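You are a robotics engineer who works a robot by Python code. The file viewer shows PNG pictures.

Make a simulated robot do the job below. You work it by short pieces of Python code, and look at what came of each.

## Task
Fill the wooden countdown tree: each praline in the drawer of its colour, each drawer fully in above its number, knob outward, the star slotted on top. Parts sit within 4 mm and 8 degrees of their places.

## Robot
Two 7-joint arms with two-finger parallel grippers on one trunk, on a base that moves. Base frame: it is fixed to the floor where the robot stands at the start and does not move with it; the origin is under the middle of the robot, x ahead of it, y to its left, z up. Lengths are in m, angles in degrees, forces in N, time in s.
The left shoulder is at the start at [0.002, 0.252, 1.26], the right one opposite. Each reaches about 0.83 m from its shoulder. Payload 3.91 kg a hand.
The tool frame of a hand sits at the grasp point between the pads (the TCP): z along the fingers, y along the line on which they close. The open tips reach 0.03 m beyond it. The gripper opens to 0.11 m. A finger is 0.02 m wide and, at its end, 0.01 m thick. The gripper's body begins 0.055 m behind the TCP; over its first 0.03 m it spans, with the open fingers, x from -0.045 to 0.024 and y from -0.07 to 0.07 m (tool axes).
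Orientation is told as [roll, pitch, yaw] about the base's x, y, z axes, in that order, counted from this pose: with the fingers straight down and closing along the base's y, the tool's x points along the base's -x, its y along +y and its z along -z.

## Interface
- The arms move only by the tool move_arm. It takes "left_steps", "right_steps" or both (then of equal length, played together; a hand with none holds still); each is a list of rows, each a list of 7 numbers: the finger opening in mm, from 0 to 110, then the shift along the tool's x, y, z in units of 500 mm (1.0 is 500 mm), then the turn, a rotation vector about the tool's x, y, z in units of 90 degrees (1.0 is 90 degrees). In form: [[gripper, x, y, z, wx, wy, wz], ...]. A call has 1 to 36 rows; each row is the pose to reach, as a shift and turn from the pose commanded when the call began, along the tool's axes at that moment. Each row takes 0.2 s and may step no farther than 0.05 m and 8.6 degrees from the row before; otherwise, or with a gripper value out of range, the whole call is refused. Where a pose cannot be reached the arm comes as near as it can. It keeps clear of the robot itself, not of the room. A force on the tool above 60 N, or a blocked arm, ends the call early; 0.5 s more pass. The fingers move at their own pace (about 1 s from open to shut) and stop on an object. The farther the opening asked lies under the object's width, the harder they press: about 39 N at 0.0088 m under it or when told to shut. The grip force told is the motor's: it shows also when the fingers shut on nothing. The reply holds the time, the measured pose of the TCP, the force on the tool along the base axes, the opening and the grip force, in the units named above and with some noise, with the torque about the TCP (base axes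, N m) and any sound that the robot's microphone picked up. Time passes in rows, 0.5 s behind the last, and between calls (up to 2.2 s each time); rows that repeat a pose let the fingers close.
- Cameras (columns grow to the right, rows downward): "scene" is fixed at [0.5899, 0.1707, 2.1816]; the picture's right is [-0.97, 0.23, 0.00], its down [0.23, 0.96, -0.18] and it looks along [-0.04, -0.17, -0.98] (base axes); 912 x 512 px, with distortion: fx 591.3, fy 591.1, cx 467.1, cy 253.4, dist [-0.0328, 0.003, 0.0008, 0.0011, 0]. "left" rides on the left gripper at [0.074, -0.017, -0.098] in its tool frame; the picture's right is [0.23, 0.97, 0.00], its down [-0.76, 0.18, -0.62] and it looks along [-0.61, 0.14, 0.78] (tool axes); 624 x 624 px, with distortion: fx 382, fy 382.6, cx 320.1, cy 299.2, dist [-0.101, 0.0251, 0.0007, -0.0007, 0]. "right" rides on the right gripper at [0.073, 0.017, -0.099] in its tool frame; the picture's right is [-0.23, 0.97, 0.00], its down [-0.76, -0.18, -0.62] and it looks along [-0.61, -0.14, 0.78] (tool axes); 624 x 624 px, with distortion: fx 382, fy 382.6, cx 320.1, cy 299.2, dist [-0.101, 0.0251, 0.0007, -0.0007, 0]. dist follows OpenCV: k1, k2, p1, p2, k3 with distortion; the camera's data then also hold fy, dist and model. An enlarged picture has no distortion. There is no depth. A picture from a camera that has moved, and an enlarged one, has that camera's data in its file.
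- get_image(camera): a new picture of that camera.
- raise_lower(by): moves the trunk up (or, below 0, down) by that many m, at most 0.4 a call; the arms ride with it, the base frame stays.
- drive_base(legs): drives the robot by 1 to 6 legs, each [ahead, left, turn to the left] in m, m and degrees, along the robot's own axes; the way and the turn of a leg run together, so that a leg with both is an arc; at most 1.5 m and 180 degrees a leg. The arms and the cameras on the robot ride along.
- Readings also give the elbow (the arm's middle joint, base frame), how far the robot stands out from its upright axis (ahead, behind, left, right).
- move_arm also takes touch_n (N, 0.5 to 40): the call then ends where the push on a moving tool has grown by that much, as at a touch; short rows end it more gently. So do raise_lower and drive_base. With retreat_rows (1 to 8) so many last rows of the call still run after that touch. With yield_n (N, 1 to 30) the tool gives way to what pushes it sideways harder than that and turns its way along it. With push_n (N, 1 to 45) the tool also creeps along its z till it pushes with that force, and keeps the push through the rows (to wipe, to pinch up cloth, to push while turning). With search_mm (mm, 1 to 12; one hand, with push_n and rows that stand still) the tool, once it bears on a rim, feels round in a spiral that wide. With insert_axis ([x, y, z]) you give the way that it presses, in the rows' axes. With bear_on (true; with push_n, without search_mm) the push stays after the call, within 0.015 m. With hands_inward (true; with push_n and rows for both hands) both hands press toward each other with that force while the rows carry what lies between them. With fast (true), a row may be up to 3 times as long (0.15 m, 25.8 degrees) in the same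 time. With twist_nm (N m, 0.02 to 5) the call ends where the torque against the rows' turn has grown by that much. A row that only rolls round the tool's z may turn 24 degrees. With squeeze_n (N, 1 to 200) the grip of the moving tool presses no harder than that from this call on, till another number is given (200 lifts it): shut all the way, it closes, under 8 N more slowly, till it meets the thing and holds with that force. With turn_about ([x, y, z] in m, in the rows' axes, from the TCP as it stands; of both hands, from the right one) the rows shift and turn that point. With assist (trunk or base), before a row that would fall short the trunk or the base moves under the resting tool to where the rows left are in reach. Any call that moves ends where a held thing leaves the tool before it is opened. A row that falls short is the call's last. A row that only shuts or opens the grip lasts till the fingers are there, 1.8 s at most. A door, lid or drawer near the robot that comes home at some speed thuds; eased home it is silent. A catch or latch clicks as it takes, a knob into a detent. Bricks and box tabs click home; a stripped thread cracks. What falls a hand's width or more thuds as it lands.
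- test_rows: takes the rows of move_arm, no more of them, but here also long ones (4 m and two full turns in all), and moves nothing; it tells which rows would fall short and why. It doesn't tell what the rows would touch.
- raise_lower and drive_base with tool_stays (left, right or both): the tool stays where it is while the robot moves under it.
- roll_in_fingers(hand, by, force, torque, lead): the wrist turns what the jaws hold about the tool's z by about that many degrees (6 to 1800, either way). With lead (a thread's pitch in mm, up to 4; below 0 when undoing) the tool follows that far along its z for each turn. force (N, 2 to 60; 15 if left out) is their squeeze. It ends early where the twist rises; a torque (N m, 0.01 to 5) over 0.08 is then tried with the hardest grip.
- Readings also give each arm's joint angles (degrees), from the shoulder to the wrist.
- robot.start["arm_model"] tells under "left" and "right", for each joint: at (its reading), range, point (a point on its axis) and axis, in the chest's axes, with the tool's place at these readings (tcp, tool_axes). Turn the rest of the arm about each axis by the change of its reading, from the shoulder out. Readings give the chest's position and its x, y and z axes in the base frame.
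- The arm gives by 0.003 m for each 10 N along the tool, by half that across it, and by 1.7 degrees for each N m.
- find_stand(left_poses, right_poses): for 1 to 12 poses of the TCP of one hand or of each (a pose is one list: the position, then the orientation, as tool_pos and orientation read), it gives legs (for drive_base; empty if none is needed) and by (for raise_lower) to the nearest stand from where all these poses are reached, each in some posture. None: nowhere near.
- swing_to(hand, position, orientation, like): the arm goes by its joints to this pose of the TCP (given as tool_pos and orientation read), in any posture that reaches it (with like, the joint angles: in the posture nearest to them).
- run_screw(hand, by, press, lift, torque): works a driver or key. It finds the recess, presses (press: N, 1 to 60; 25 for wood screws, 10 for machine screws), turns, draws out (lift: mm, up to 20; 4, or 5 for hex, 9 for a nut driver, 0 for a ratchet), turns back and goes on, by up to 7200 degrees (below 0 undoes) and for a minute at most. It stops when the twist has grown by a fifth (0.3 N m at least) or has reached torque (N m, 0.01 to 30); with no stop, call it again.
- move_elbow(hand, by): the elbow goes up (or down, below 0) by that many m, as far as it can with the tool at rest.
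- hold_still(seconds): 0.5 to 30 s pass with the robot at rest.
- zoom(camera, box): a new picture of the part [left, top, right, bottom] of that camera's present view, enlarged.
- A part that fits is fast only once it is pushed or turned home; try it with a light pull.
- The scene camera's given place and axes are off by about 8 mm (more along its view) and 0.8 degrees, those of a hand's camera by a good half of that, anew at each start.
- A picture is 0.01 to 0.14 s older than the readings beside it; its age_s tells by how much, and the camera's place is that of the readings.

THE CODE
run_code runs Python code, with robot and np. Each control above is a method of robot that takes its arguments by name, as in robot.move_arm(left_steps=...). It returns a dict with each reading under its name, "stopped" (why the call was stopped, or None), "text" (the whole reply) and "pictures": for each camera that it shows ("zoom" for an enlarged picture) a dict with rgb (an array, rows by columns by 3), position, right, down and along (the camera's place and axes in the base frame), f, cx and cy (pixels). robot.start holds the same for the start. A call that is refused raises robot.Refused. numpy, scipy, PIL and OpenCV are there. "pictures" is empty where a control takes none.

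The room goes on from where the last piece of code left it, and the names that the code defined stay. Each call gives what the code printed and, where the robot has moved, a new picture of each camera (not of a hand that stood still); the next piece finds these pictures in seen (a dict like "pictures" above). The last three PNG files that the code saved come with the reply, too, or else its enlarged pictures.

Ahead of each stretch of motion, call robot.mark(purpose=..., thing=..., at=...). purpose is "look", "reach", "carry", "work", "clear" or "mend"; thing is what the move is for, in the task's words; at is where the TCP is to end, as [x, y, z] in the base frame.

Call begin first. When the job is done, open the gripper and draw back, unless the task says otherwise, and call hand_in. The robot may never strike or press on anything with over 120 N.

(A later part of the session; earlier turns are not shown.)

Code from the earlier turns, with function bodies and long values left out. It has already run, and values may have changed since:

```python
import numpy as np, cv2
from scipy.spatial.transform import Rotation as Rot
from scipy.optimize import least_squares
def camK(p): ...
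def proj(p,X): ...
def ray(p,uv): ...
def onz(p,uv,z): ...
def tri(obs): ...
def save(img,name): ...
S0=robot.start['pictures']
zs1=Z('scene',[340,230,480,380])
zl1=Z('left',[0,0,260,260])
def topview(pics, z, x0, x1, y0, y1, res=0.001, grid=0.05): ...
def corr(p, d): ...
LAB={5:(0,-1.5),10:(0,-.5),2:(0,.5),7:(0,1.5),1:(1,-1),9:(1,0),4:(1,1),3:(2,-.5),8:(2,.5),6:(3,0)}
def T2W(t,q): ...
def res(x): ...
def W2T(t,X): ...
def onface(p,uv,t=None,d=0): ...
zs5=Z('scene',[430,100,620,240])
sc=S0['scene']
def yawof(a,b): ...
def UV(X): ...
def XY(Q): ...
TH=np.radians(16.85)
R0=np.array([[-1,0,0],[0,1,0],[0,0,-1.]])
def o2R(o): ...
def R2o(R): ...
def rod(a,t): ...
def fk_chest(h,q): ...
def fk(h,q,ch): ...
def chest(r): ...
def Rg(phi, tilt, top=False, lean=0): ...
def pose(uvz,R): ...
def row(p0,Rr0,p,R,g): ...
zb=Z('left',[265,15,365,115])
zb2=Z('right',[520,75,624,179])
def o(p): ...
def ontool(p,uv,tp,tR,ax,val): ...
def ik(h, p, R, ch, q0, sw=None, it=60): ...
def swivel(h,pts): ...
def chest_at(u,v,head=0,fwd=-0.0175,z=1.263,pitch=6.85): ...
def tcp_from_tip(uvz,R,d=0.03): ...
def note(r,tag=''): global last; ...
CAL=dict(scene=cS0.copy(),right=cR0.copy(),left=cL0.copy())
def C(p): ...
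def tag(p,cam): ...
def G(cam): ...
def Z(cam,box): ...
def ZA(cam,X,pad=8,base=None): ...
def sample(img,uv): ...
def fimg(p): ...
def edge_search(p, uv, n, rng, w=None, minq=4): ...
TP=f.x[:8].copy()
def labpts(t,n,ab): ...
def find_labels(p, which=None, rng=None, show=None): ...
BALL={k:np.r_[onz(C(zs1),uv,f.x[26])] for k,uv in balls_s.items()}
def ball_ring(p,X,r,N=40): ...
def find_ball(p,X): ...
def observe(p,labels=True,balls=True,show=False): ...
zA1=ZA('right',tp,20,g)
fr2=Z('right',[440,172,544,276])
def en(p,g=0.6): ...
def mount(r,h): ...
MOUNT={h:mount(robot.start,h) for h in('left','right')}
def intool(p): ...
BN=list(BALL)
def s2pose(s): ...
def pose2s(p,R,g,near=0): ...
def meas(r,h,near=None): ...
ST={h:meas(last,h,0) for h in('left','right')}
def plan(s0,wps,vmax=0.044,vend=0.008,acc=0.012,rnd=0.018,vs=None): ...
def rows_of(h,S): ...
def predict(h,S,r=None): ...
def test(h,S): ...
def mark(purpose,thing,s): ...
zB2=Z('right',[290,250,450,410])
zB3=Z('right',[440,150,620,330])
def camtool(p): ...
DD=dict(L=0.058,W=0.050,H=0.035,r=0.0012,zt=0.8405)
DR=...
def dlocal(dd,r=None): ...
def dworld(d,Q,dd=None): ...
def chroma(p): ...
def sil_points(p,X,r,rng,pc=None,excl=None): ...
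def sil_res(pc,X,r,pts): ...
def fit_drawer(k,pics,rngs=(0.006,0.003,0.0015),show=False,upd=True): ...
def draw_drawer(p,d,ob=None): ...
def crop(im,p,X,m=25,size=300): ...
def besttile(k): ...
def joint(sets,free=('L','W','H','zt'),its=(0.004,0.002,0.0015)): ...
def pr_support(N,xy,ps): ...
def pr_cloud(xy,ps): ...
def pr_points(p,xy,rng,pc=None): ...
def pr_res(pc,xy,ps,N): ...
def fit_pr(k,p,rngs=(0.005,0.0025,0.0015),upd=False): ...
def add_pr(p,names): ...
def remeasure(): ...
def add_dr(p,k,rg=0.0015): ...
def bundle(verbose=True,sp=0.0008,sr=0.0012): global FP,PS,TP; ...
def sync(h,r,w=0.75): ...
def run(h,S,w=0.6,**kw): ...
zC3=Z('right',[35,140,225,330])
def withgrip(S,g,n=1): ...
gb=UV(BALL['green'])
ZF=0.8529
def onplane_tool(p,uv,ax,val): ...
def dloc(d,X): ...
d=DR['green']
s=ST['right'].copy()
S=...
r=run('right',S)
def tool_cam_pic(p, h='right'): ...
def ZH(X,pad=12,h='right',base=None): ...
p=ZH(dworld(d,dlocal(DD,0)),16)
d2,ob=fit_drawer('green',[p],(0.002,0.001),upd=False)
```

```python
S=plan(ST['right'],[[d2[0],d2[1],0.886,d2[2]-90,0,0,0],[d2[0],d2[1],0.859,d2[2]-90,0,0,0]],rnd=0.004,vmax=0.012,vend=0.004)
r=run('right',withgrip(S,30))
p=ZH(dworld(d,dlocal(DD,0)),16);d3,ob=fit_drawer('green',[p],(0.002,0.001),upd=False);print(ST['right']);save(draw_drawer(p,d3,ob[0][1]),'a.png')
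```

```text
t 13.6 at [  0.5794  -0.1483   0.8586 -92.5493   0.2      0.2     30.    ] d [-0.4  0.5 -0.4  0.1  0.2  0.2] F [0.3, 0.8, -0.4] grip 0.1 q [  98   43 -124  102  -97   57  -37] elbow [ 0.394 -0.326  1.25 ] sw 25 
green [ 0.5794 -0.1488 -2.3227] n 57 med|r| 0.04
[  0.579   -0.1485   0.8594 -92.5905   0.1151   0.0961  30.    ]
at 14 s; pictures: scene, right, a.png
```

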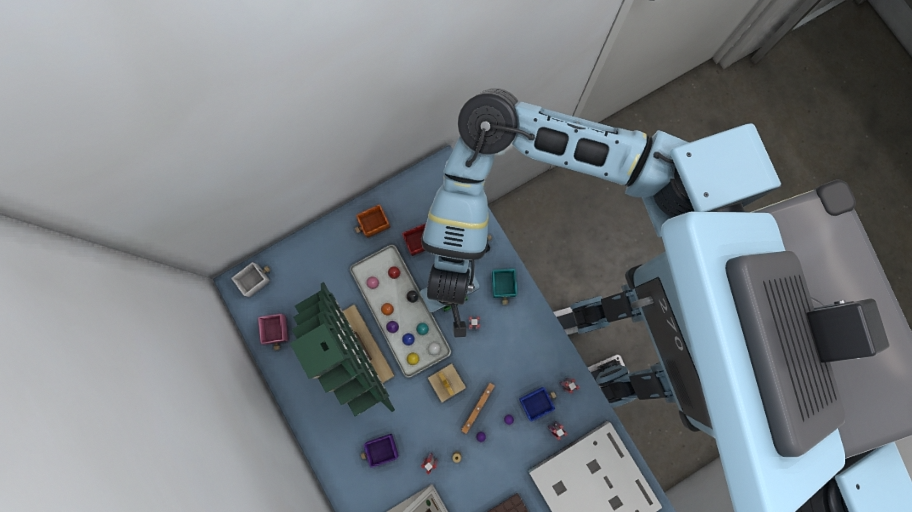

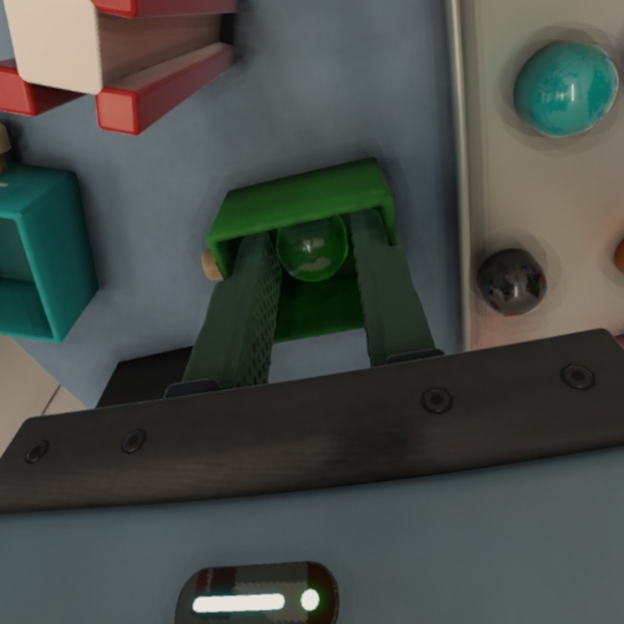

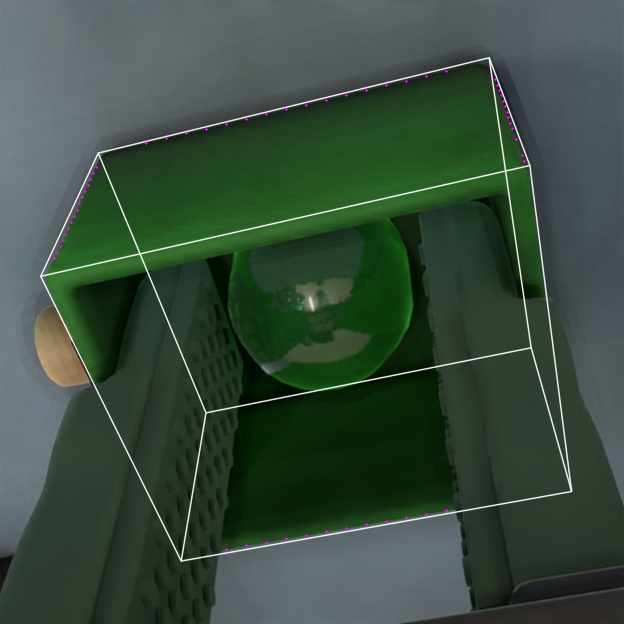

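```python
DR['green']=d3.copy()
def boxpts(x,y,z,st=0.006):
    g=[np.linspace(a,b,max(2,int(np.ceil(abs(b-a)/st))+1)) for a,b in(x,y,z)];P=np.stack(np.meshgrid(*g,indexing='ij'),-1)
    m=np.zeros(P.shape[:3],bool);m[[0,-1]]=1;m[:,[0,-1]]=1;m[:,:,[0,-1]]=1;return P[m]
def cyl(r,z0,z1):
    t=np.linspace(0,2*np.pi,36,endpoint=False);return np.vstack([np.c_[r*np.cos(t),r*np.sin(t),np.full(36,z)] for z in np.arange(z0,z1+1e-6,0.01)])
def camhouse(h):
    m=MOUNT[h];B=boxpts((-.018,.018),(-.018,.018),(-.036,0.0));return m[0]+B@np.array(m[1:])
HAND={h:dict(body=np.vstack([boxpts((-.045,.024),(-.07,.07),(-.085,-.055)),boxpts((-.05,.03),(-.06,.06),(-.125,-.085),.01)]),wrist=cyl(0.047,-0.235,-0.125),cam=camhouse(h)) for h in('left','right')}
FG=np.vstack([boxpts((-.01,.01),(0,.0102),(.005,.03),.004),boxpts((-.01,.01),(0,.0152),(-.055,.005),.005)])
def handpts(h,s,g=None):
    P,R=s2pose(s);g=(s[6] if g is None else g)/2000;F=FG+[0,g,0];out=dict(HAND[h]);out['fing']=np.vstack([F,F*[1,-1,1]])
    return {k:P+v@R.T for k,v in out.items()}
zz=Z('scene',[390,220,540,370]);im=zz['rgb'].copy()
for k,X in handpts('right',ST['right']).items():
    hull=cv2.convexHull(proj(C(zz),X).astype(np.float32));cv2.polylines(im,[hull.astype(np.int32)],True,(255,255,0),1)
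save(im,'a.png')
zz2=Z('scene',[400,340,600,500]);save(zz2['rgb'],'b.png')
print('cane3 top',UV(tri([(C(zl1),(334,318)),(C(zs1),(676,315))])[0]), 'cane2',UV(tri([(C(S0['left']),(374,65)),(C(zb2),(1168-624,250))])[0]))
```

```text
cane3 top [ 0.5664 -0.0685  0.9276] cane2 [0.5273 0.2088 0.9266]
at 14 s; pictures: a.png, b.png
```

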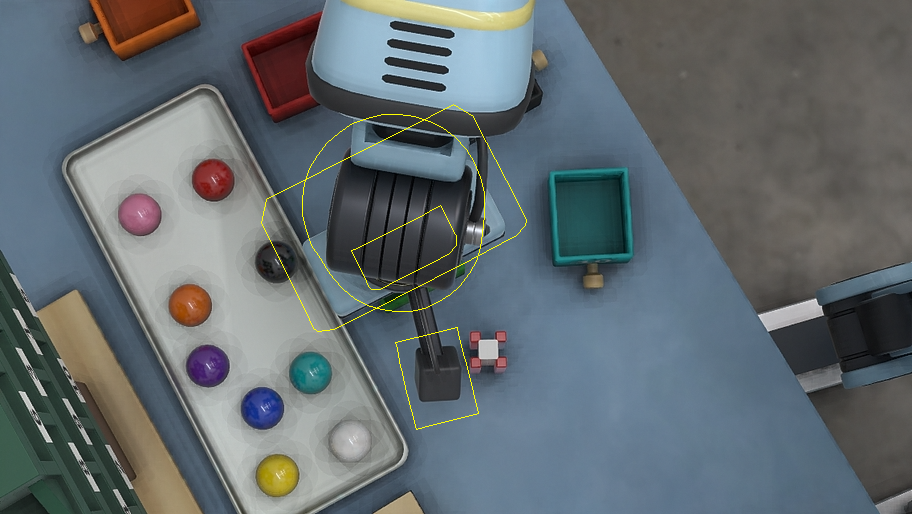

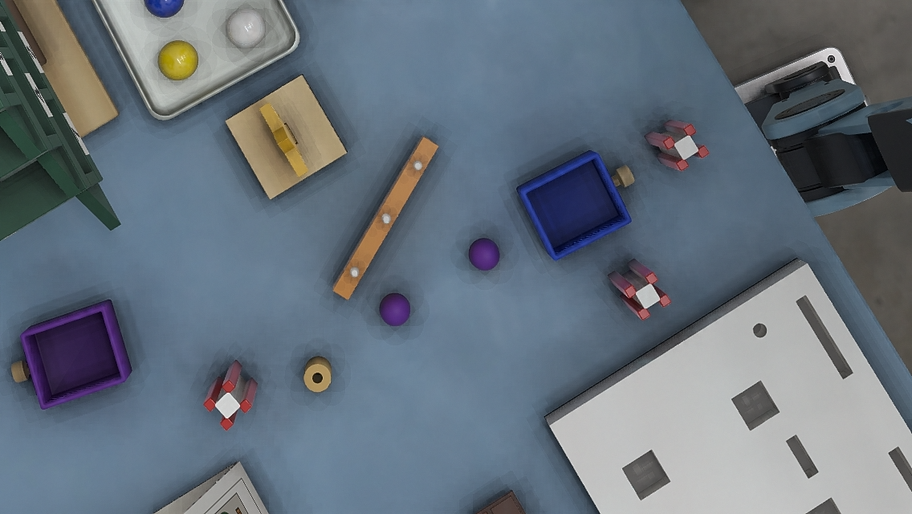

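```python
def faceview(p,a0,a1,z0,z1,res=0.0001,d=0,gam=0.5,t=None):
    t=TP if t is None else t
    A,Zz=np.meshgrid(np.arange(a1,a0,-res),np.arange(z1,z0,-res))
    uv=proj(C(p),T2W(t,np.c_[np.full(A.size,d),A.ravel(),Zz.ravel()])).astype(np.float32).reshape(A.shape+(2,))
    im=cv2.remap(p['rgb'],uv[...,0],uv[...,1],cv2.INTER_LINEAR);return (255*(im/255.)**gam).astype(np.uint8)
def pocketview(p,n,res=0.000125):
    a=LAB[n][1]*TP[3];z=TP[5]+LAB[n][0]*TP[4];im=faceview(p,a-0.04,a+0.04,z-0.015,z+0.065,res)
    for x in(-0.026,0.026):
        c=int(round((0.04-x)/res));cv2.line(im,(c,0),(c,15),(255,0,0),1);cv2.line(im,(c,270),(c,290),(255,0,0),1)
    for y in(0.011,0.049):
        r_=int(round((0.065-y)/res));cv2.line(im,(0,r_),(15,r_),(255,0,0),1);cv2.line(im,(310,r_),(330,r_),(255,0,0),1)
    return im
save(np.vstack([np.hstack([pocketview(zB3,7),pocketview(zB2,5)]),np.hstack([pocketview(zA1,9),pocketview(zA1,6)])]),'a.png')
sc=C(S0['scene'])
print('wall',UV(onz(C(zs5),[(320,382),(543,255)],0)),'table',UV(onz(sc,[(449,146),(212,278),(612,413),(330,510)],DD['zt'])))
print('canes',UV(onz(C(zz2),[(686,147),(647,296),(229,404)],0.927)),'star stand',UV(onz(C(zz2),[(226,121),(301,75),(347,153),(271,198)],0.868)))
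```

```text
Traceback (most recent call last):
  File "code37", line 14, in <module>
    save(np.vstack([np.hstack([pocketview(zB3,7),pocketview(zB2,5)]),np.hstack([pocketview(zA1,9),pocketview(zA1,6)])]),'a.png')
         ~~~~~~~~~^^^^^^^^^^^^^^^^^^^^^^^^^^^^^^^^^^^^^^^^^^^^^^^^^^^^^^^^^^^^^^^^^^^^^^^^^^^^^^^^^^^^^^^^^^^^^^^^^^^^^
ValueError: all the input array dimensions except for the concatenation axis must match exactly, but along dimension 1, the array at index 0 has size 1282 and the array at index 1 has size 1280
at 14 s; pictures: none, as the robot has not moved
```

```python
pv=lambda p,n:pocketview(p,n)[:640,:640]
save(np.vstack([np.hstack([pv(zB3,7),pv(zB2,5)]),np.hstack([pv(zA1,9),pv(zA1,6)])]),'a.png')
sc=C(S0['scene'])
print('wall',UV(onz(C(zs5),[(320,382),(543,255)],0)),'table',UV(onz(sc,[(449,146),(212,278),(612,413),(330,510)],DD['zt'])))
print('canes',UV(onz(C(zz2),[(686,147),(647,296),(229,404)],0.927)),'star stand',UV(onz(C(zz2),[(226,121),(301,75),(347,153),(271,198)],0.868)))
```

```text
wall [[ 0.2657 -0.471   0.    ]
 [-0.0042 -0.4735  0.    ]] table [[ 0.4109 -0.4554  0.8481]
 [ 1.027  -0.4508  0.8481]
 [ 0.4032  0.2438  0.8481]
 [ 1.0235  0.1187  0.8481]]
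canes [[0.4577 0.1428 0.927 ]
 [0.527  0.2088 0.927 ]
 [0.7874 0.1348 0.927 ]] star stand [[ 0.7093 -0.0177  0.868 ]
 [ 0.6506 -0.0191  0.868 ]
 [ 0.6492  0.0409  0.868 ]
 [ 0.7077  0.0411  0.868 ]]
at 14 s; pictures: a.png
```

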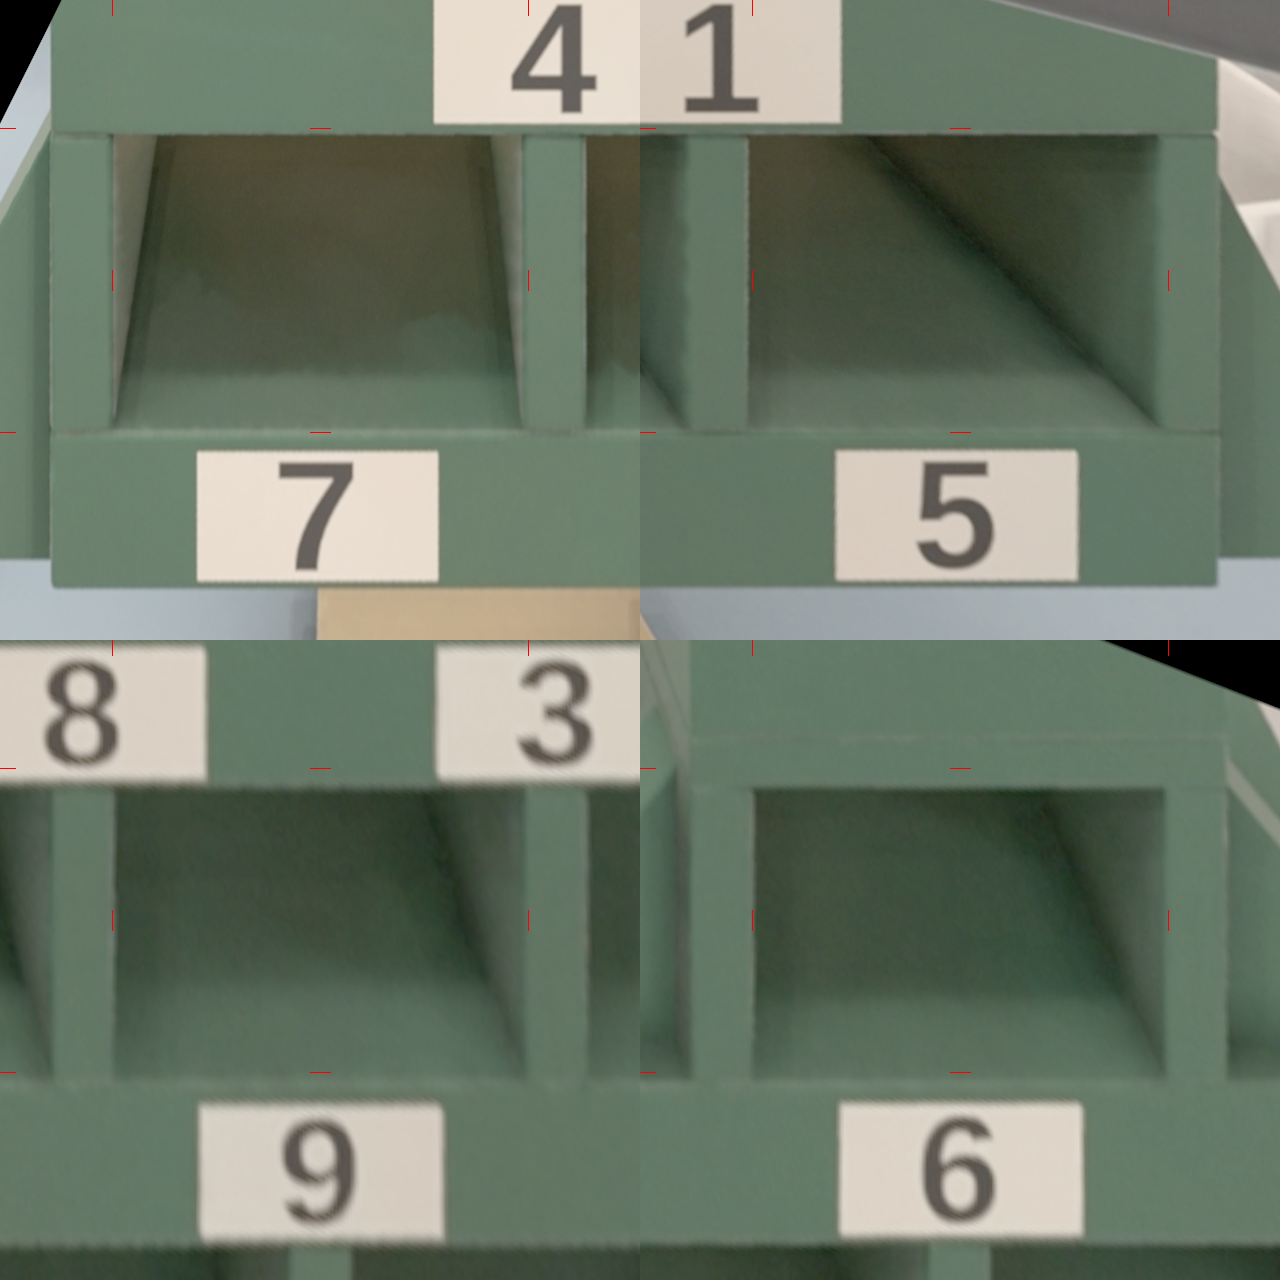

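```python
OB={}
def ob(name,u,v,yaw,lu,lv,z0,z1): OB[name]=(np.array([u,v,(z0+z1)/2]),np.radians(yaw),np.array([lu,lv,z1-z0])/2)
ZT=DD['zt']
ob('table',0.72,0.13,0.6,0.635,1.18,0.80,ZT);ob('wallR',0.6,-0.465-0.05,0.6,2.0,0.1,0,2.5);ob('wallB',1.037+0.05,0,0.6,0.1,3,0,2.5)
ob('cane3',0.5664,-0.0685,-28,0.024,0.024,ZT,0.928);ob('cane1',0.4577,0.1428,0,0.024,0.024,ZT,0.928);ob('cane2',0.527,0.2088,5,0.024,0.024,ZT,0.928);ob('cane4',0.7874,0.1348,15,0.024,0.024,ZT,0.928)
ob('stand',0.679,0.011,1,0.06,0.06,ZT,0.87);ob('star',0.679,0.011,1,0.01,0.056,ZT,0.925);ob('bar',0.649,0.098,28,0.118,0.015,ZT,0.875)
ob('house',0.53,0.37,0,0.2,0.21,ZT,0.872);ob('gum1',0.60,0.148,0,.021,.021,ZT,0.87);ob('gum2',0.672,0.148,0,.021,.021,ZT,0.87);ob('bead',0.737,0.159,0,.02,.02,ZT,0.875)
def tob(name,d0,d1,a0,a1,z0,z1):
    c=UV(T2W(TP,[(d0+d1)/2,(a0+a1)/2,0]));ob(name,c[0],c[1],np.degrees(TP[2]-TH),d1-d0,a1-a0,z0,z1)
for i in range(4):
    hw=(4-i)*TP[3]/2+0.004;z=TP[5]+i*TP[4]-0.01
    tob('row%d'%i,0,0.072,-hw,hw,z,z+TP[4]+0.0195)
    for j in range(4):tob('wing%d%d'%(i,j),0,0.011,-hw-0.034*(1-j/4),hw+0.034*(1-j/4),z+0.003+j*0.0145,z+0.003+(j+1)*0.0145)
tob('foot',-0.03,0.10,-0.09,0.09,ZT,0.866);tob('trunk',0,0.07,-0.037,0.037,ZT,0.93)
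tr=UV(onz(C(zs1),[(252,128),(403,49),(598,421),(447,505)],0.86));print('tray',tr)
cT=tr.mean(0);yT=np.degrees(np.arctan2(*(tr[0]-tr[1]+tr[3]-tr[2])[[1,0]]));lU=np.linalg.norm(tr[0]-tr[1])+0.006;lV=np.linalg.norm(tr[1]-tr[2])+0.006;print(cT,yT,lU,lV)
def rot2(a,x,y): a=np.radians(a);return np.array([np.cos(a)*x-np.sin(a)*y,np.sin(a)*x+np.cos(a)*y])
for nm,(x,y,a,b) in dict(rimF=(-lU/2+.004,0,.008,lV),rimB=(lU/2-.004,0,.008,lV),rimR=(0,-lV/2+.004,lU,.008),rimL=(0,lV/2-.004,lU,.008)).items(): ob(nm,*(cT[:2]+rot2(yT,x,y)),yT,a,b,ZT,0.864)
ONTABLE=set(DR);ONTRAY=set(BN)-{'green'};INTREE={}
def obstacles():
    O=dict(OB)
    for k in ONTABLE:
        d=DR[k];O['D'+k]=(np.array([d[0],d[1],ZT+0.018]),np.radians(d[2]),np.array([.029,.025,.0182]));c=d[:2]+rot2(d[2],-0.038,0);O['K'+k]=(np.r_[c,ZT+0.011],np.radians(d[2]),np.array([.01,.007,.007]))
    for k in ONTRAY:O['P'+k]=(np.r_[UV(BALL[k])[:2],ZF+0.0105],None,np.array([0.0132,0.0105]))
    for k,n in INTREE.items():O['TK'+k]=(UV(T2W(TP,[-0.009,LAB[n][1]*TP[3],TP[5]+LAB[n][0]*TP[4]+0.0098+0.011])),TP[2]-TH,np.array([.01,.007,.007]))
    return O
def sdf(Q,o):
    c,a,hs=o;P=Q-c
    if a is None: q=np.c_[np.hypot(P[:,0],P[:,1]),np.abs(P[:,2])]-hs
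    else: q=np.abs(np.c_[np.cos(a)*P[:,0]+np.sin(a)*P[:,1],-np.sin(a)*P[:,0]+np.cos(a)*P[:,1],P[:,2]])-hs
    return np.linalg.norm(np.maximum(q,0),axis=1)+np.minimum(q.max(1),0)
def clear(h,S,skip=(),held=None,g=None,arm=True,thr=0.012,quiet=False,Q=None):
    O={k:v for k,v in obstacles().items() if not any(k.startswith(x) for x in skip)};res={};S=np.atleast_2d(S)
    if arm and Q is None:Q=predict(h,S)
    for i,s in enumerate(S):
        parts={k:(UV(v),0) for k,v in handpts(h,s,g).items()}
        if held is not None:P,R=s2pose(s);parts['held']=(UV(P+held@R.T),0)
        if arm:
            pts=fk(h,Q[i],chest(last))[2];t=np.linspace(0,1,12)[:,None]
            parts['upper']=(UV(pts[1]+t*(pts[3]-pts[1])),0.065);parts['fore']=(UV(pts[3]+0.83*t*(pts[5]-pts[3])),0.065)
        for pn,(X,rad) in parts.items():
            c=X.mean(0);R_=np.linalg.norm(X-c,axis=1).max()+rad
            for on,o in O.items():
                if sdf(c[None],o)[0]-R_>0.03:continue
                dmin=sdf(X,o).min()-rad
                if dmin<res.get((pn,on),(9,))[0]:res[(pn,on)]=(dmin,i)
    bad=sorted((v[0],k,v[1]) for k,v in res.items())
    if not quiet:print('clear:',[('%s-%s'%k,round(float(d_)*1000,1),i) for d_,k,i in bad if d_<(thr if k[0] not in('upper','fore') else 0.03)][:12])
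    return bad[0][0] if bad else 0.03
def sgrip(d,tilt=25,back=0.008,z=0.014,g=62):
    c=d[:2]+rot2(d[2],-DD['L']/2+back,0);return np.array([c[0],c[1],ZT+z,d[2],tilt,0,g])
s=ST['right'].copy();e=sgrip(DR['green']);pre=e.copy();pre[2]=0.897;pre[:2]+=rot2(e[3],-0.008,0)
S=plan(s,[[s[0],s[1],0.898,s[3],0,0,30],pre,e],rnd=0.012,vend=0.006);print(S.round(3));clear('right',S);print(robot.test_rows(right_steps=rows_of('right',S))['text'])
```

```text
tray [[ 0.7429 -0.3137  0.86  ]
 [ 0.6326 -0.3108  0.86  ]
 [ 0.64   -0.0383  0.86  ]
 [ 0.7482 -0.0401  0.86  ]]
[ 0.6909 -0.1757  0.86  ] -1.2258262295869058 0.11631379172179857 0.27860379003412417
[[  0.579  -0.148   0.877 -92.59    0.064   0.053  30.   ]
 [  0.578  -0.148   0.898 -90.479   0.585   0.     30.749]
 [  0.576  -0.148   0.898 -83.556   2.502   0.     33.203]
 [  0.574  -0.148   0.898 -76.079   4.573   0.     35.853]
 [  0.571  -0.148   0.898 -68.602   6.644   0.     38.504]
 [  0.569  -0.148   0.898 -61.125   8.714   0.     41.154]
 [  0.567  -0.148   0.898 -53.648  10.785   0.     43.805]
 [  0.564  -0.148   0.897 -46.171  12.856   0.     46.456]
 [  0.562  -0.148   0.897 -38.694  14.927   0.     49.106]
 [  0.56   -0.148   0.897 -31.217  16.998   0.     51.757]
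 [  0.557  -0.148   0.897 -23.74   19.068   0.     54.408]
 [  0.555  -0.148   0.897 -16.263  21.139   0.     57.058]
 [  0.553  -0.148   0.897  -8.855  23.191   0.     59.684]
 [  0.551  -0.148   0.895  -2.89   24.843   0.     61.799]
 [  0.556  -0.148   0.873  -2.323  25.      0.     62.   ]
 [  0.559  -0.148   0.862  -2.323  25.      0.     62.   ]]
rows 16 pred q [ 104.   48. -140.  122. -147.   47.  -85.] elbow [ 0.361 -0.349  1.268] min v,z -0.356 1.259 err 0.0
clear: [('fing-Dgreen', -7.7, 0), ('fing-table', 9.8, 15), ('fing-Kgreen', 10.8, 0)]
every row is in reach
at 14 s; pictures: scene
```

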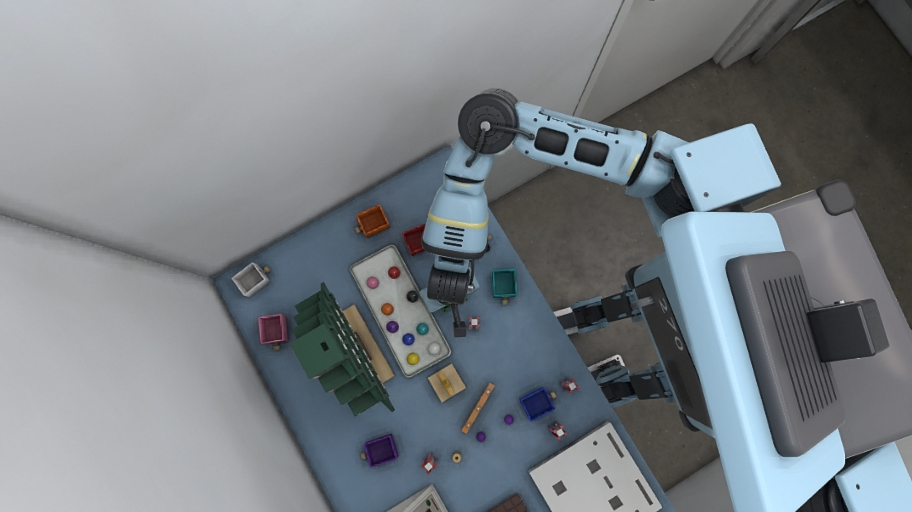

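```python
pre[2]=0.90
S=plan(s,[[s[0],s[1],0.904,s[3],0,0,30],pre,e],rnd=0.010,vend=0.005,vs=[0.017,0.044,0.02]);print(S[:4].round(3),len(S))
mark('reach','green drawer',e);r=run('right',withgrip(S,0),squeeze_n=22)
```

```text
[[  0.579  -0.148   0.875 -92.59    0.075   0.062  30.   ]
 [  0.579  -0.148   0.892 -92.588   0.032   0.026  30.001]
 [  0.578  -0.148   0.904 -90.933   0.459   0.     30.588]
 [  0.577  -0.148   0.904 -86.183   1.775   0.     32.272]] 18
t 18.7 at [ 0.5577 -0.1474  0.8638 -2.3073 25.3     0.0904 49.3   ] d [-0.8  0.5  1.7  0.   0.3  0.1] F [-0.2, 0.4, 0.3] grip 19.6 q [  90   56 -122  123 -145   54  -98] elbow [ 0.323 -0.367  1.223] sw 19
at 19 s; pictures: scene, right
```

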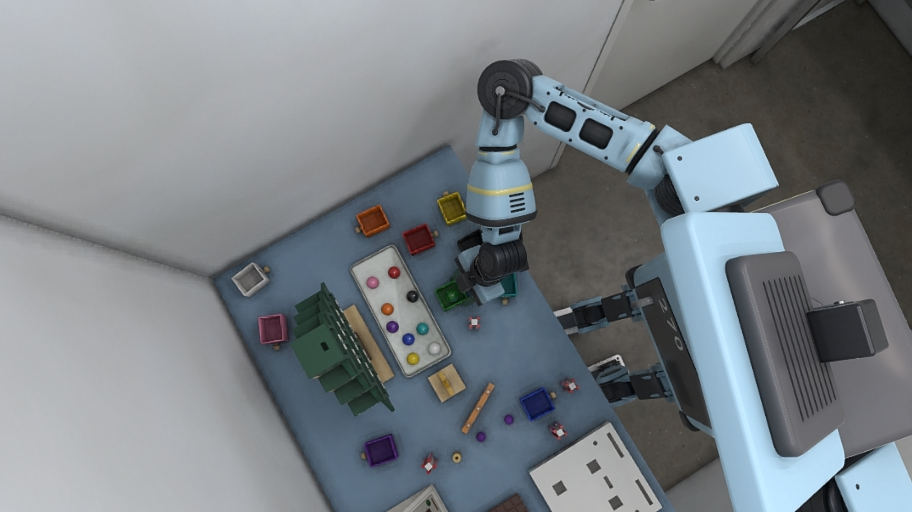

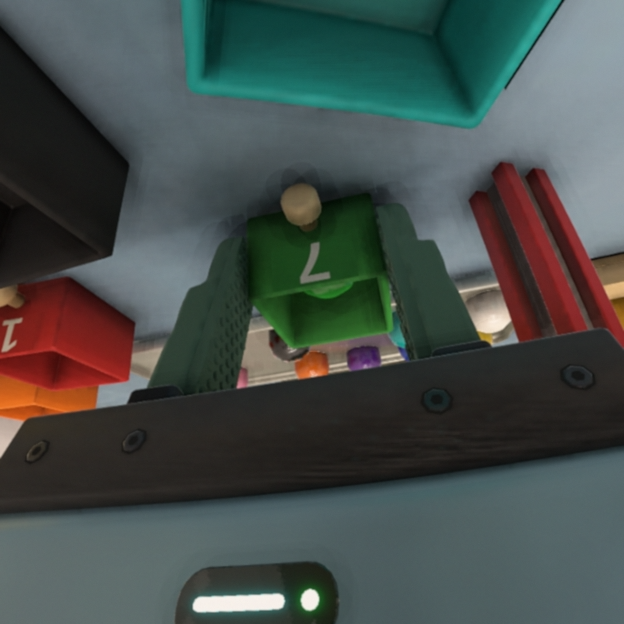

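```python
ONTABLE.discard('green')
p=ZH(dworld(DR['green'],dlocal(DD,0)),14);dg,ob_=fit_drawer('green',[p],(0.003,0.0015,0.001),upd=False);print(ST['right'])
im=draw_drawer(p,dg,ob_[0][1]);save(np.hstack([en(p),im]),'a.png');pG=p
```

```text
green [ 0.5808 -0.1491 -3.7863] n 85 med|r| 0.25
[ 0.5579 -0.1473  0.8631 -2.3312 25.1529  0.0494  0.    ]
at 19 s; pictures: a.png
```

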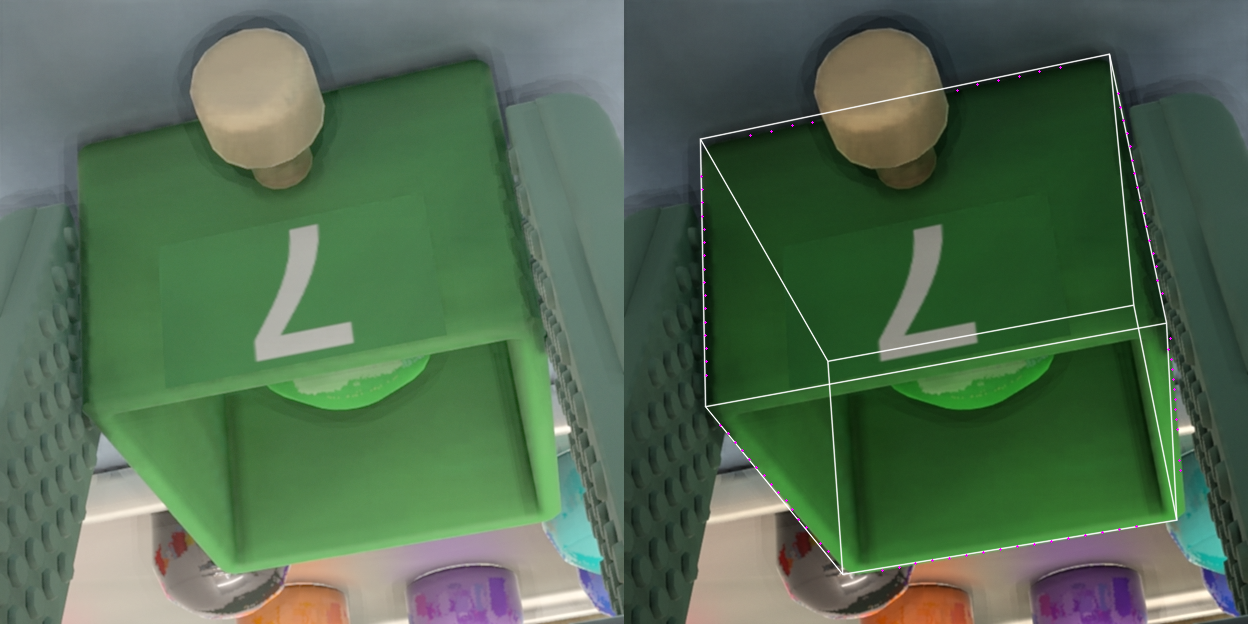

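```python
def edge_search2(p,P0,n,rng):
    # per-point colour contrast
    q=dict(p);q['fl']=chroma(p);ins=np.median(sample(q['fl'],P0-n*(rng+1.5)),0);out=[];oks=[]
    for a,b in zip(P0,n):
        w=sample(q['fl'],(a+b*(rng+1.5))[None])[0]-sample(q['fl'],(a-b*(rng+1.5))[None])[0]
        if np.linalg.norm(w)<7:out.append(a);oks.append(False);continue
        P,st,ok=edge_search(q,a[None],b[None],rng,w,2.0);out.append(P[0]);oks.append(ok[0])
    return np.array(out),np.array(oks)
def held_T(x,tilt=25):
    # x: back (fingertip behind front face), y, height of fingertip over the drawer's floor, roll, pitch, yaw (deg) -> drawer pose in the tool frame
    Rt=Rot.from_euler('y',-tilt,degrees=True).as_matrix()@R0   # tool in level frame
    Rd=Rt.T@Rot.from_euler('xyz',x[3:6],degrees=True).as_matrix()
    return np.array([0,0,0.03])+Rd@np.array([DD['L']/2-x[0],x[1],-x[2]]),Rd
def held_edges():
    L,W,H,r=DD['L']/2,DD['W']/2,DD['H'],DD['r'];t=0.0032
    # (end a, end b, a point on the inner side, ts)
    E=[([L-r,-W+r,H-r],[L-r,W-r,H-r],[0,0,H-.01],np.linspace(.08,.92,22)),
       ([-L+r,-W+r,H-r],[L-r,-W+r,H-r],[0,0,H],np.linspace(.25,.93,14)),([-L+r,W-r,H-r],[L-r,W-r,H-r],[0,0,H],np.linspace(.25,.93,14)),
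       ([-L+r,-W+r,r],[-L+r,W-r,r],[-L,0,H/2],np.r_[np.linspace(.06,.24,7),np.linspace(.76,.94,7)]),
       ([-L+r,-W+r,r],[-L+r,-W+r,H-r],[-L,0,H/2],np.linspace(.08,.4,8)),([-L+r,W-r,r],[-L+r,W-r,H-r],[-L,0,H/2],np.linspace(.08,.4,8))]
    return [(np.array([a,b,c]),ts) for a,b,c,ts in E]
def edge_geom(pc,X):
    uv=proj(pc,X);dep=(X-pc['position'])@pc['along'];d=uv[1]-uv[0];d/=np.linalg.norm(d);n=np.array([-d[1],d[0]]);n*=np.sign(n@(uv[0]-uv[2]));return uv,dep,n
def fit_held(p,x0,tilt=25,sig=(.004,.0006,.003,.6,1.5,.6),rngs=(0.0025,0.0012,0.0008),draw=None,use=None):
    pc=corr(intool(p),CAL[p['cam']]);x=np.array(x0,float);E=held_edges();r=DD['r']
    for rg in rngs:
        t,R=held_T(x,tilt);obs=[]
        for i,(X,ts) in enumerate(E):
            if use and i not in use:obs.append((np.zeros((0,2)),np.zeros(0)));continue
            Xw=t+X@R.T;uv,dep,n=edge_geom(pc,Xw);Xs=Xw[0]+np.outer(ts,Xw[1]-Xw[0]);z=(Xs-pc['position'])@pc['along']
            P0=proj(pc,Xs)+np.outer(r*p['f']/z,n);P,ok=edge_search2(p,P0,np.tile(n,(len(ts),1)),max(2.5,rg*p['f']/z.mean()));obs.append((P[ok],z[ok]))
        def res(x,det=False):
            t,R=held_T(x,tilt);out=[]
            for (X,ts),(P,z) in zip(E,obs):
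                uv,dep,n=edge_geom(pc,t+X@R.T);out.append((((P-uv[0])@n)*z/p['f']-r)*1000)
            if det:return out
            v=np.concatenate(out)/0.2;return np.r_[np.sign(v)*np.sqrt(np.log1p(v**2)),(x-np.array(x0))/sig]
        x=least_squares(res,x,x_scale=[.001]*3+[1]*3).x
    o=res(x,True);print('held',(x*[1e3,1e3,1e3,1,1,1]).round(2),'edges',[(len(v),round(float(np.median(v)),2),round(float(np.std(v)),2)) if len(v) else None for v in o])
    im=en(p,0.7) if draw is None else draw
    for P,z in obs:
        for q in P:cv2.circle(im,tuple(np.round(q).astype(int).tolist()),1,(255,0,255),-1)
    return x,im
DD['r']=0.0013
xh,im=fit_held(pG,[0.008,0,0.015,0,0,0]);save(im,'a.png')
xh2,_=fit_held(pG,[0.008,0,0.015,0,0,0],sig=(.004,.003,.003,3,5,3))
```

```text
held [ 7.73  0.04 13.41 -0.11  0.55 -0.33] edges [(22, -0.02, 0.05), (14, 0.28, 0.16), (14, 0.06, 0.05), (14, 0.01, 0.03), (8, -0.1, 0.11), (8, -0.1, 0.07)]
held [ 7.72  0.05 13.41 -0.19  0.55 -0.43] edges [(22, -0.01, 0.05), (14, 0.23, 0.15), (14, 0.05, 0.07), (14, 0.01, 0.03), (8, -0.11, 0.12), (8, -0.12, 0.08)]
at 19 s; pictures: a.png
```

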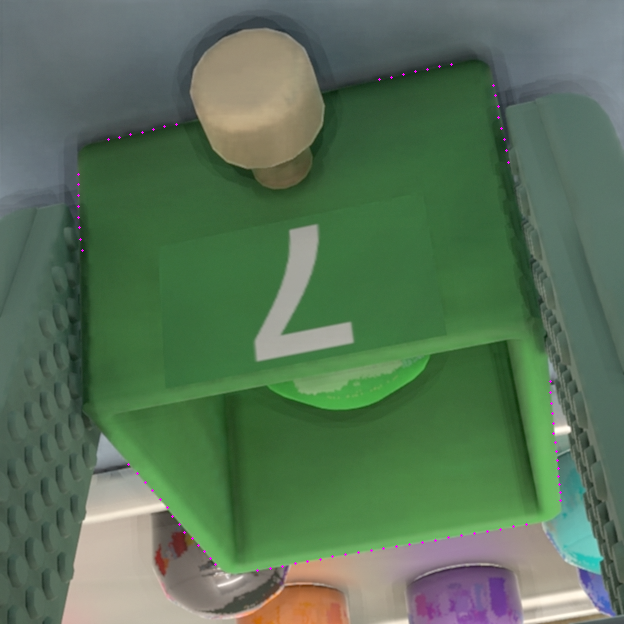

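```python
PF=0.0098;PH=0.0376;PD=0.0007
def ins_state(n,xh,gap,t=None,tilt=25,dz=0,da=0,g=0):
    # hand state that puts the held drawer level, its rear end 'gap' before the pocket's mouth
    t=TP if t is None else t
    Rd=Rot.from_euler('z',t[2]).as_matrix();Pd=T2W(t,[PD-gap-DD['L']/2,LAB[n][1]*t[3]+da,t[5]+LAB[n][0]*t[4]+PF+(PH-DD['H'])/2+dz])[0]
    th,Rh=held_T(xh,tilt);R=Rd@Rh.T;return pose2s(Pd-R@th,R,g)
def held_pts(xh,tilt=25):
    t,R=held_T(xh,tilt);return t+np.vstack([boxpts((-.029,.029),(-.025,.025),(0,.036)),boxpts((-.048,-.029),(-.007,.007),(.004,.018))])@R.T
s=ST['right'].copy();e=ins_state(7,xh,0.010);print(e)
up=s.copy();up[2]+=0.06;up[0]+=0.005;mid=ins_state(7,xh,0.05);mid[2]+=0.004
S=plan(s,[up,mid,e],rnd=0.03,vend=0.006,acc=0.008);print(len(S));clear('right',S,held=held_pts(xh),g=49.3);print(robot.test_rows(right_steps=rows_of('right',S))['text'])
```

```text
[ 0.7312 -0.0593  0.9621  1.2663 25.5543  0.1086  0.    ]
10
rows 10 pred q [ 100.   31. -112.   95. -113.   55. -117.] elbow [ 0.439 -0.274  1.269] min v,z -0.374 1.229 err 0.0
clear: [('held-wing01', 9.3, 9), ('held-wing02', 9.3, 9), ('held-wing03', 9.3, 9), ('held-row0', 9.3, 9), ('held-row1', 9.3, 9), ('held-wing00', 9.7, 9), ('held-wing10', 10.0, 9), ('fore-wallR', 29.4, 1), ('upper-wallR', 29.4, 1)]
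every row is in reach
at 19 s; pictures: scene
```

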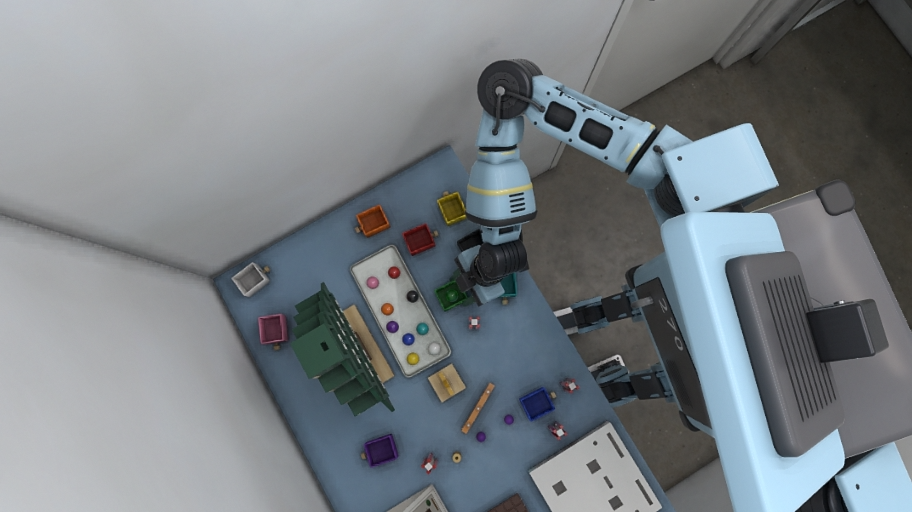

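```python
mark('carry','green drawer',ins_state(7,xh,-0.035));r=run('right',S)
g=G('right');p1=tool_cam_pic(Z('right',[230,180,420,370]));p2=tool_cam_pic(Z('right',[0,170,260,430]));p3=tool_cam_pic(Z('right',[390,150,610,370]))
save(np.hstack([en(p2),en(p1),en(p3)]),'a.png')
```

```text
t 21.7 at [ 0.732  -0.0592  0.961   1.1927 25.3     0.0904 49.3   ] d [ 0.8  0.  -1.1 -0.1 -0.3 -0. ] F [0.4, -0.3, -0.4] grip 18.8 q [ 100   31 -111   95 -113   56 -117] elbow [ 0.44  -0.275  1.263] sw 16
at 22 s; pictures: scene, right, a.png
```

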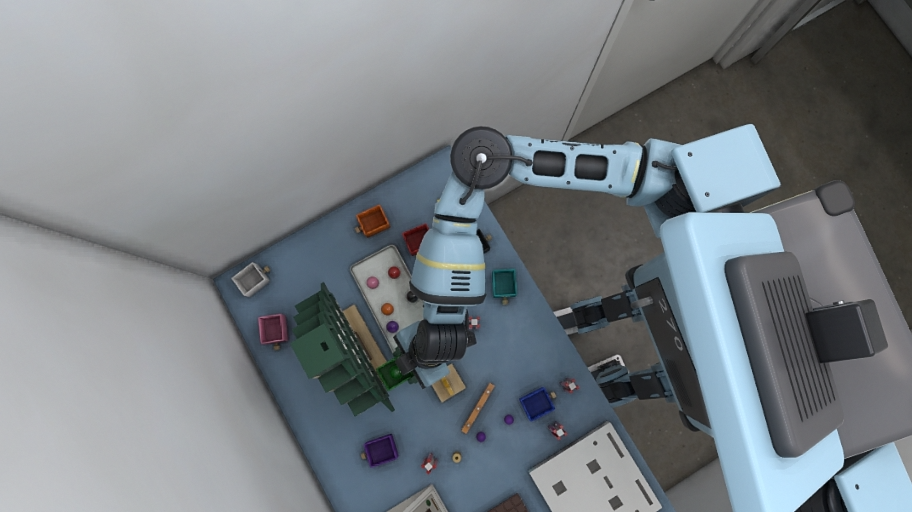

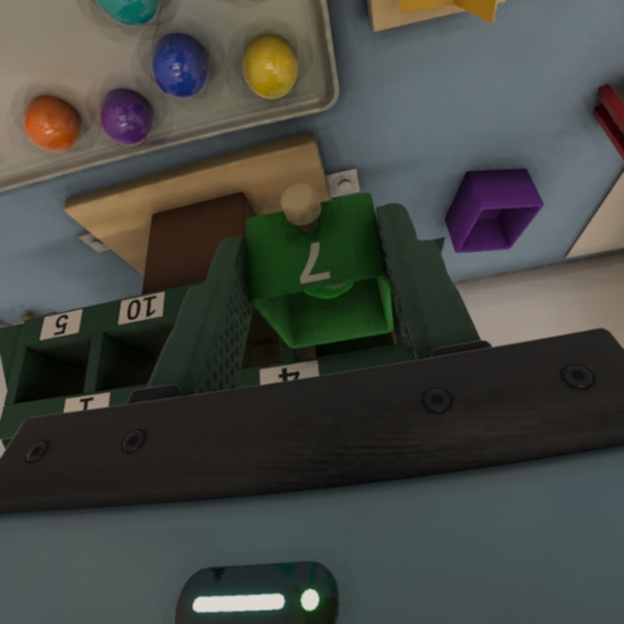

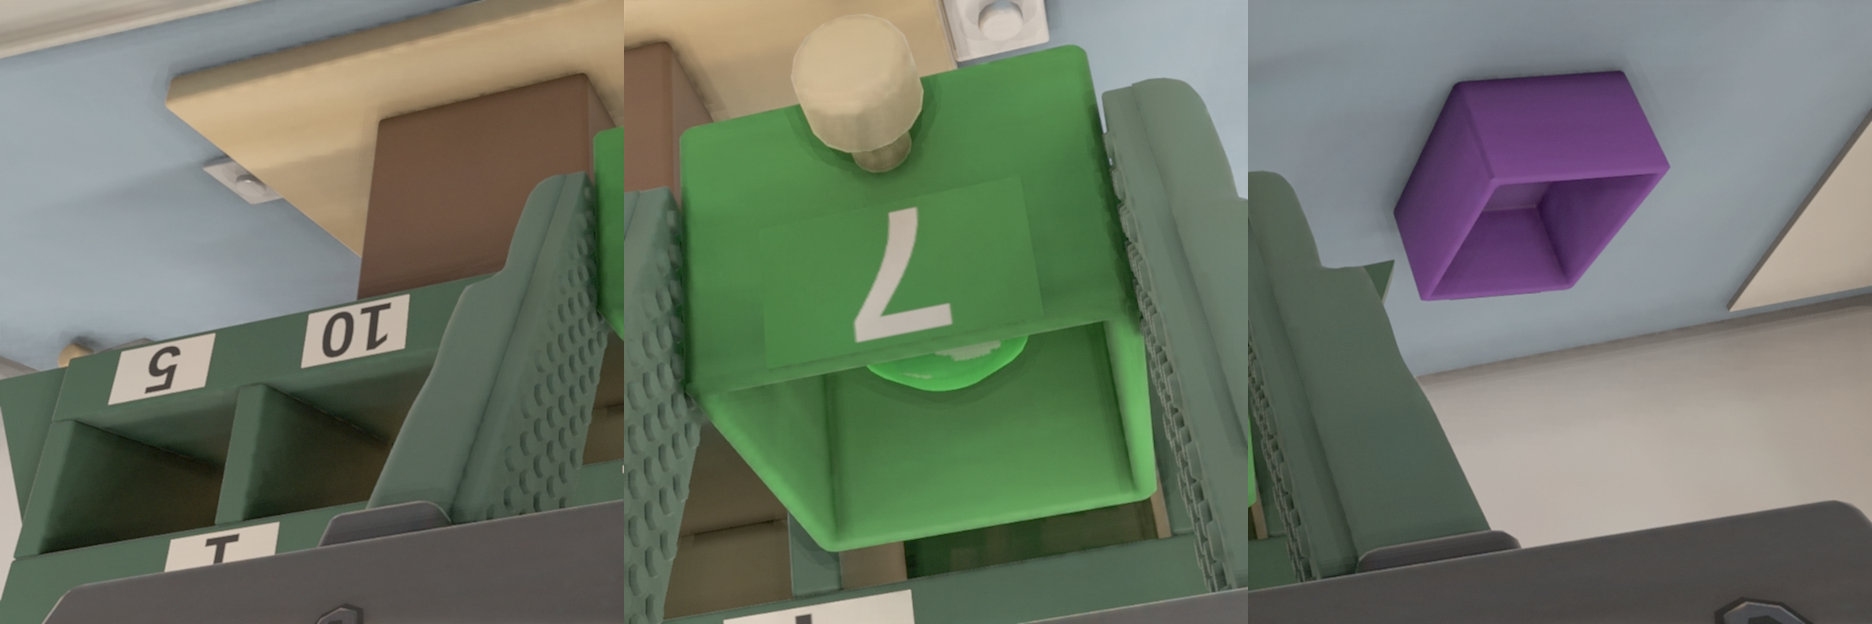

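```python
def rail_plane(h):
    p=S0[h];pc=corr(intool(p),CAL[h]);pts={'right':[(30,417),(605,328)],'left':[(5,298),(570,388)]}[h]
    c,v=ray(pc,pts);n=np.cross(v[0],v[1]);n/=np.linalg.norm(n);return n*np.sign(n@(np.array([0,0,0.03])-c)),c
def hit_box(c,V,lo,hi):
    with np.errstate(divide='ignore',invalid='ignore'):
        t0=(np.array(lo)-c)/V;t1=(np.array(hi)-c)/V
    a=np.minimum(t0,t1).max(1);b=np.maximum(t0,t1).min(1);return (a<b)&(b>0)&(a<1)
def hidden(h,Xt,g,held=None,m=0.0012):
    n,c=rail_plane(h);V=Xt-c;out=(V@n)/np.linalg.norm(V,axis=1)<0.008;g=g/2000
    for sg in(1,-1):
        for lo,hi in(((-.01,g,-.06),(.01,g+.0102,.03)),((-.01,g,-.06),(.01,g+.0152,.005)),((-.014,g-.001,-.06),(.014,g+.017,-.044))):
            lo=np.array(lo)-m;hi=np.array(hi)+m;out|=hit_box(c*[1,sg,1],V*[1,sg,1],lo,hi)
    if held is not None:
        t,R=held;out|=hit_box(R.T@(c-t),V@R,np.array([-.029,-.025,0])-m,np.array([.029,.025,.0362])+m)|hit_box(R.T@(c-t),V@R,(-.049,-.008,.003),(-.029,.008,.019))
    return out
def tree_edges():
    E=[];w,hh=TP[6]/2,TP[7]/2
    for n,(r_,c_) in LAB.items():
        a=c_*TP[3];z=TP[5]+r_*TP[4];cen=[0,a,z];th=np.r_[np.linspace(.05,.2,5),np.linspace(.8,.95,5)];tv=np.linspace(.1,.9,10)
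        for A,B,ts in(([0,a-w,z-hh],[0,a+w,z-hh],th),([0,a-w,z+hh],[0,a+w,z+hh],th),([0,a-w,z-hh],[0,a-w,z+hh],tv),([0,a+w,z-hh],[0,a+w,z+hh],tv)):E.append((n,np.array([A,B,cen]),ts))
    return E
def tree_fix(h,pics,g,held=None,sig=(0.0015,0.002),rngs=(0.003,0.001),ims=None):
    # correction of the hand's tracked pose from the labels
    P,R=s2pose(ST[h]);x=np.zeros(6);E=tree_edges()
    tcs=[corr(intool(p),CAL[h]) for p in pics]
    def totool(X,x): Rn=Rot.from_rotvec(x[3:]).as_matrix()@R;return (X-P-x[:3])@Rn
    for it,rg in enumerate(rngs):
        obs=[]
        for ip,(p,pc) in enumerate(zip(pics,tcs)):
            H_,W_=p['rgb'].shape[:2]
            for n,X,ts in E:
                Xw=T2W(TP,X);Xt=totool(Xw,x);Xs=Xt[0]+np.outer(ts,Xt[1]-Xt[0]);z=(Xs-pc['position'])@pc['along']
                if z.min()<0.03:continue
                uv=proj(pc,Xs);rp=max(2.5,rg*p['f']/z.mean());ok=~hidden(h,Xs,g,held,0.0012+rg*0.6)&(uv.min(1)>rp+2)&(uv[:,0]<W_-rp-3)&(uv[:,1]<H_-rp-3)
                if ok.sum()<2:continue
                _,_,nn=edge_geom(pc,Xt);Q,st,k=edge_search(p,uv[ok],np.tile(nn,(ok.sum(),1)),rp,[-1,-.6,-1],14)
                if k.sum()>=2:obs.append((ip,n,Xw,Q[k],z[ok][k]))
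        def res(x,det=False):
            out=[]
            for ip,n,Xw,Q,z in obs:
                uv,dep,nn=edge_geom(tcs[ip],totool(Xw,x));out.append(((Q-uv[0])@nn)*z/pics[ip]['f']*1000)
            if det:return out
            v=np.concatenate(out)/(0.4 if it==0 else 0.15);return np.r_[np.sign(v)*np.sqrt(np.log1p(v**2)),x[:3]/sig[0],x[3:]/sig[1]]
        gg=least_squares(res,x,x_scale=0.001);x=gg.x
    o=res(x,True);sd=np.sqrt(np.diag(np.linalg.inv(gg.jac.T@gg.jac)))
    print('tree fix mm',(UV(x[:3])*1000).round(2),'deg',np.degrees(UV(x[3:])).round(2),'sd',(sd[:3]*1000).round(2),'labels',sorted({b[1] for b in obs}),'n',sum(map(len,o)),'med|r|',np.median(np.abs(np.concatenate(o))).round(3),'worst edge',round(max(abs(np.median(v)) for v in o),2))
    if ims is not None:
        for ip,n,Xw,Q,z in obs:
            for q in Q:cv2.circle(ims[ip],tuple(np.round(q).astype(int).tolist()),1,(255,0,0),-1)
    return pose2s(P+x[:3],Rot.from_rotvec(x[3:]).as_matrix()@R,ST[h][6],ST[h][3])
def draw_pocket(im,p,s,n,xh,tilt=25):
    pc=corr(intool(p),CAL[p['cam']]);P,R=s2pose(s);a=LAB[n][1]*TP[3];z=TP[5]+LAB[n][0]*TP[4]+PF
    X=T2W(TP,[[PD,a-.0256,z],[PD,a+.0256,z],[PD,a+.0256,z+PH],[PD,a-.0256,z+PH]]);cv2.polylines(im,[np.round(proj(pc,(X-P)@R)*16).astype(np.int32)],True,(255,255,0),1,cv2.LINE_AA,4)
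def rel(s,n,xh,tilt=25):
    P,R=s2pose(s);t,Rh=held_T(xh,tilt);Rt=Rot.from_euler('z',TP[2]).as_matrix()
    q=W2T(TP,P+R@(t+Rh@[DD['L']/2,0,DD['H']/2]))[0]-[PD,LAB[n][1]*TP[3],TP[5]+LAB[n][0]*TP[4]+PF+PH/2]
    return np.r_[q*1000,Rot.from_matrix(Rt.T@R@Rh).as_euler('xyz',degrees=True)].round(2)
p2=tool_cam_pic(Z('right',[10,260,190,440]));p4=tool_cam_pic(Z('right',[240,290,410,460]))
xh,im1=fit_held(p1,xh);ims=[en(p2),en(p4)]
sfix=tree_fix('right',[p2,p4],49.3,held_T(xh),ims=ims);draw_pocket(ims[1],p4,sfix,7,xh)
print('rear end rel. pocket (depth, left, up; roll pitch yaw): tracked',rel(ST['right'],7,xh),'seen',rel(sfix,7,xh));save(np.hstack(ims+[im1]),'a.png')
```

```text
held [ 8.21  0.16 12.96 -0.21  0.74 -0.43] edges [(22, -0.03, 0.04), (14, 0.1, 0.06), (14, 0.08, 0.05), (14, 0.01, 0.04), (8, -0.15, 0.11), (8, -0.25, 0.06)]
tree fix mm [-0.17 -0.64 -1.34] deg [-0.08  0.06 -0.03] sd [0.26 0.1  0.12] labels [1, 4, 5, 10] n 111 med|r| 0.042 worst edge 0.13
rear end rel. pocket (depth, left, up; roll pitch yaw): tracked [-10.17   0.36  -0.37  -0.1    0.34  -0.12] seen [-10.37  -0.34  -1.77  -0.18   0.4   -0.15]
at 22 s; pictures: a.png
```

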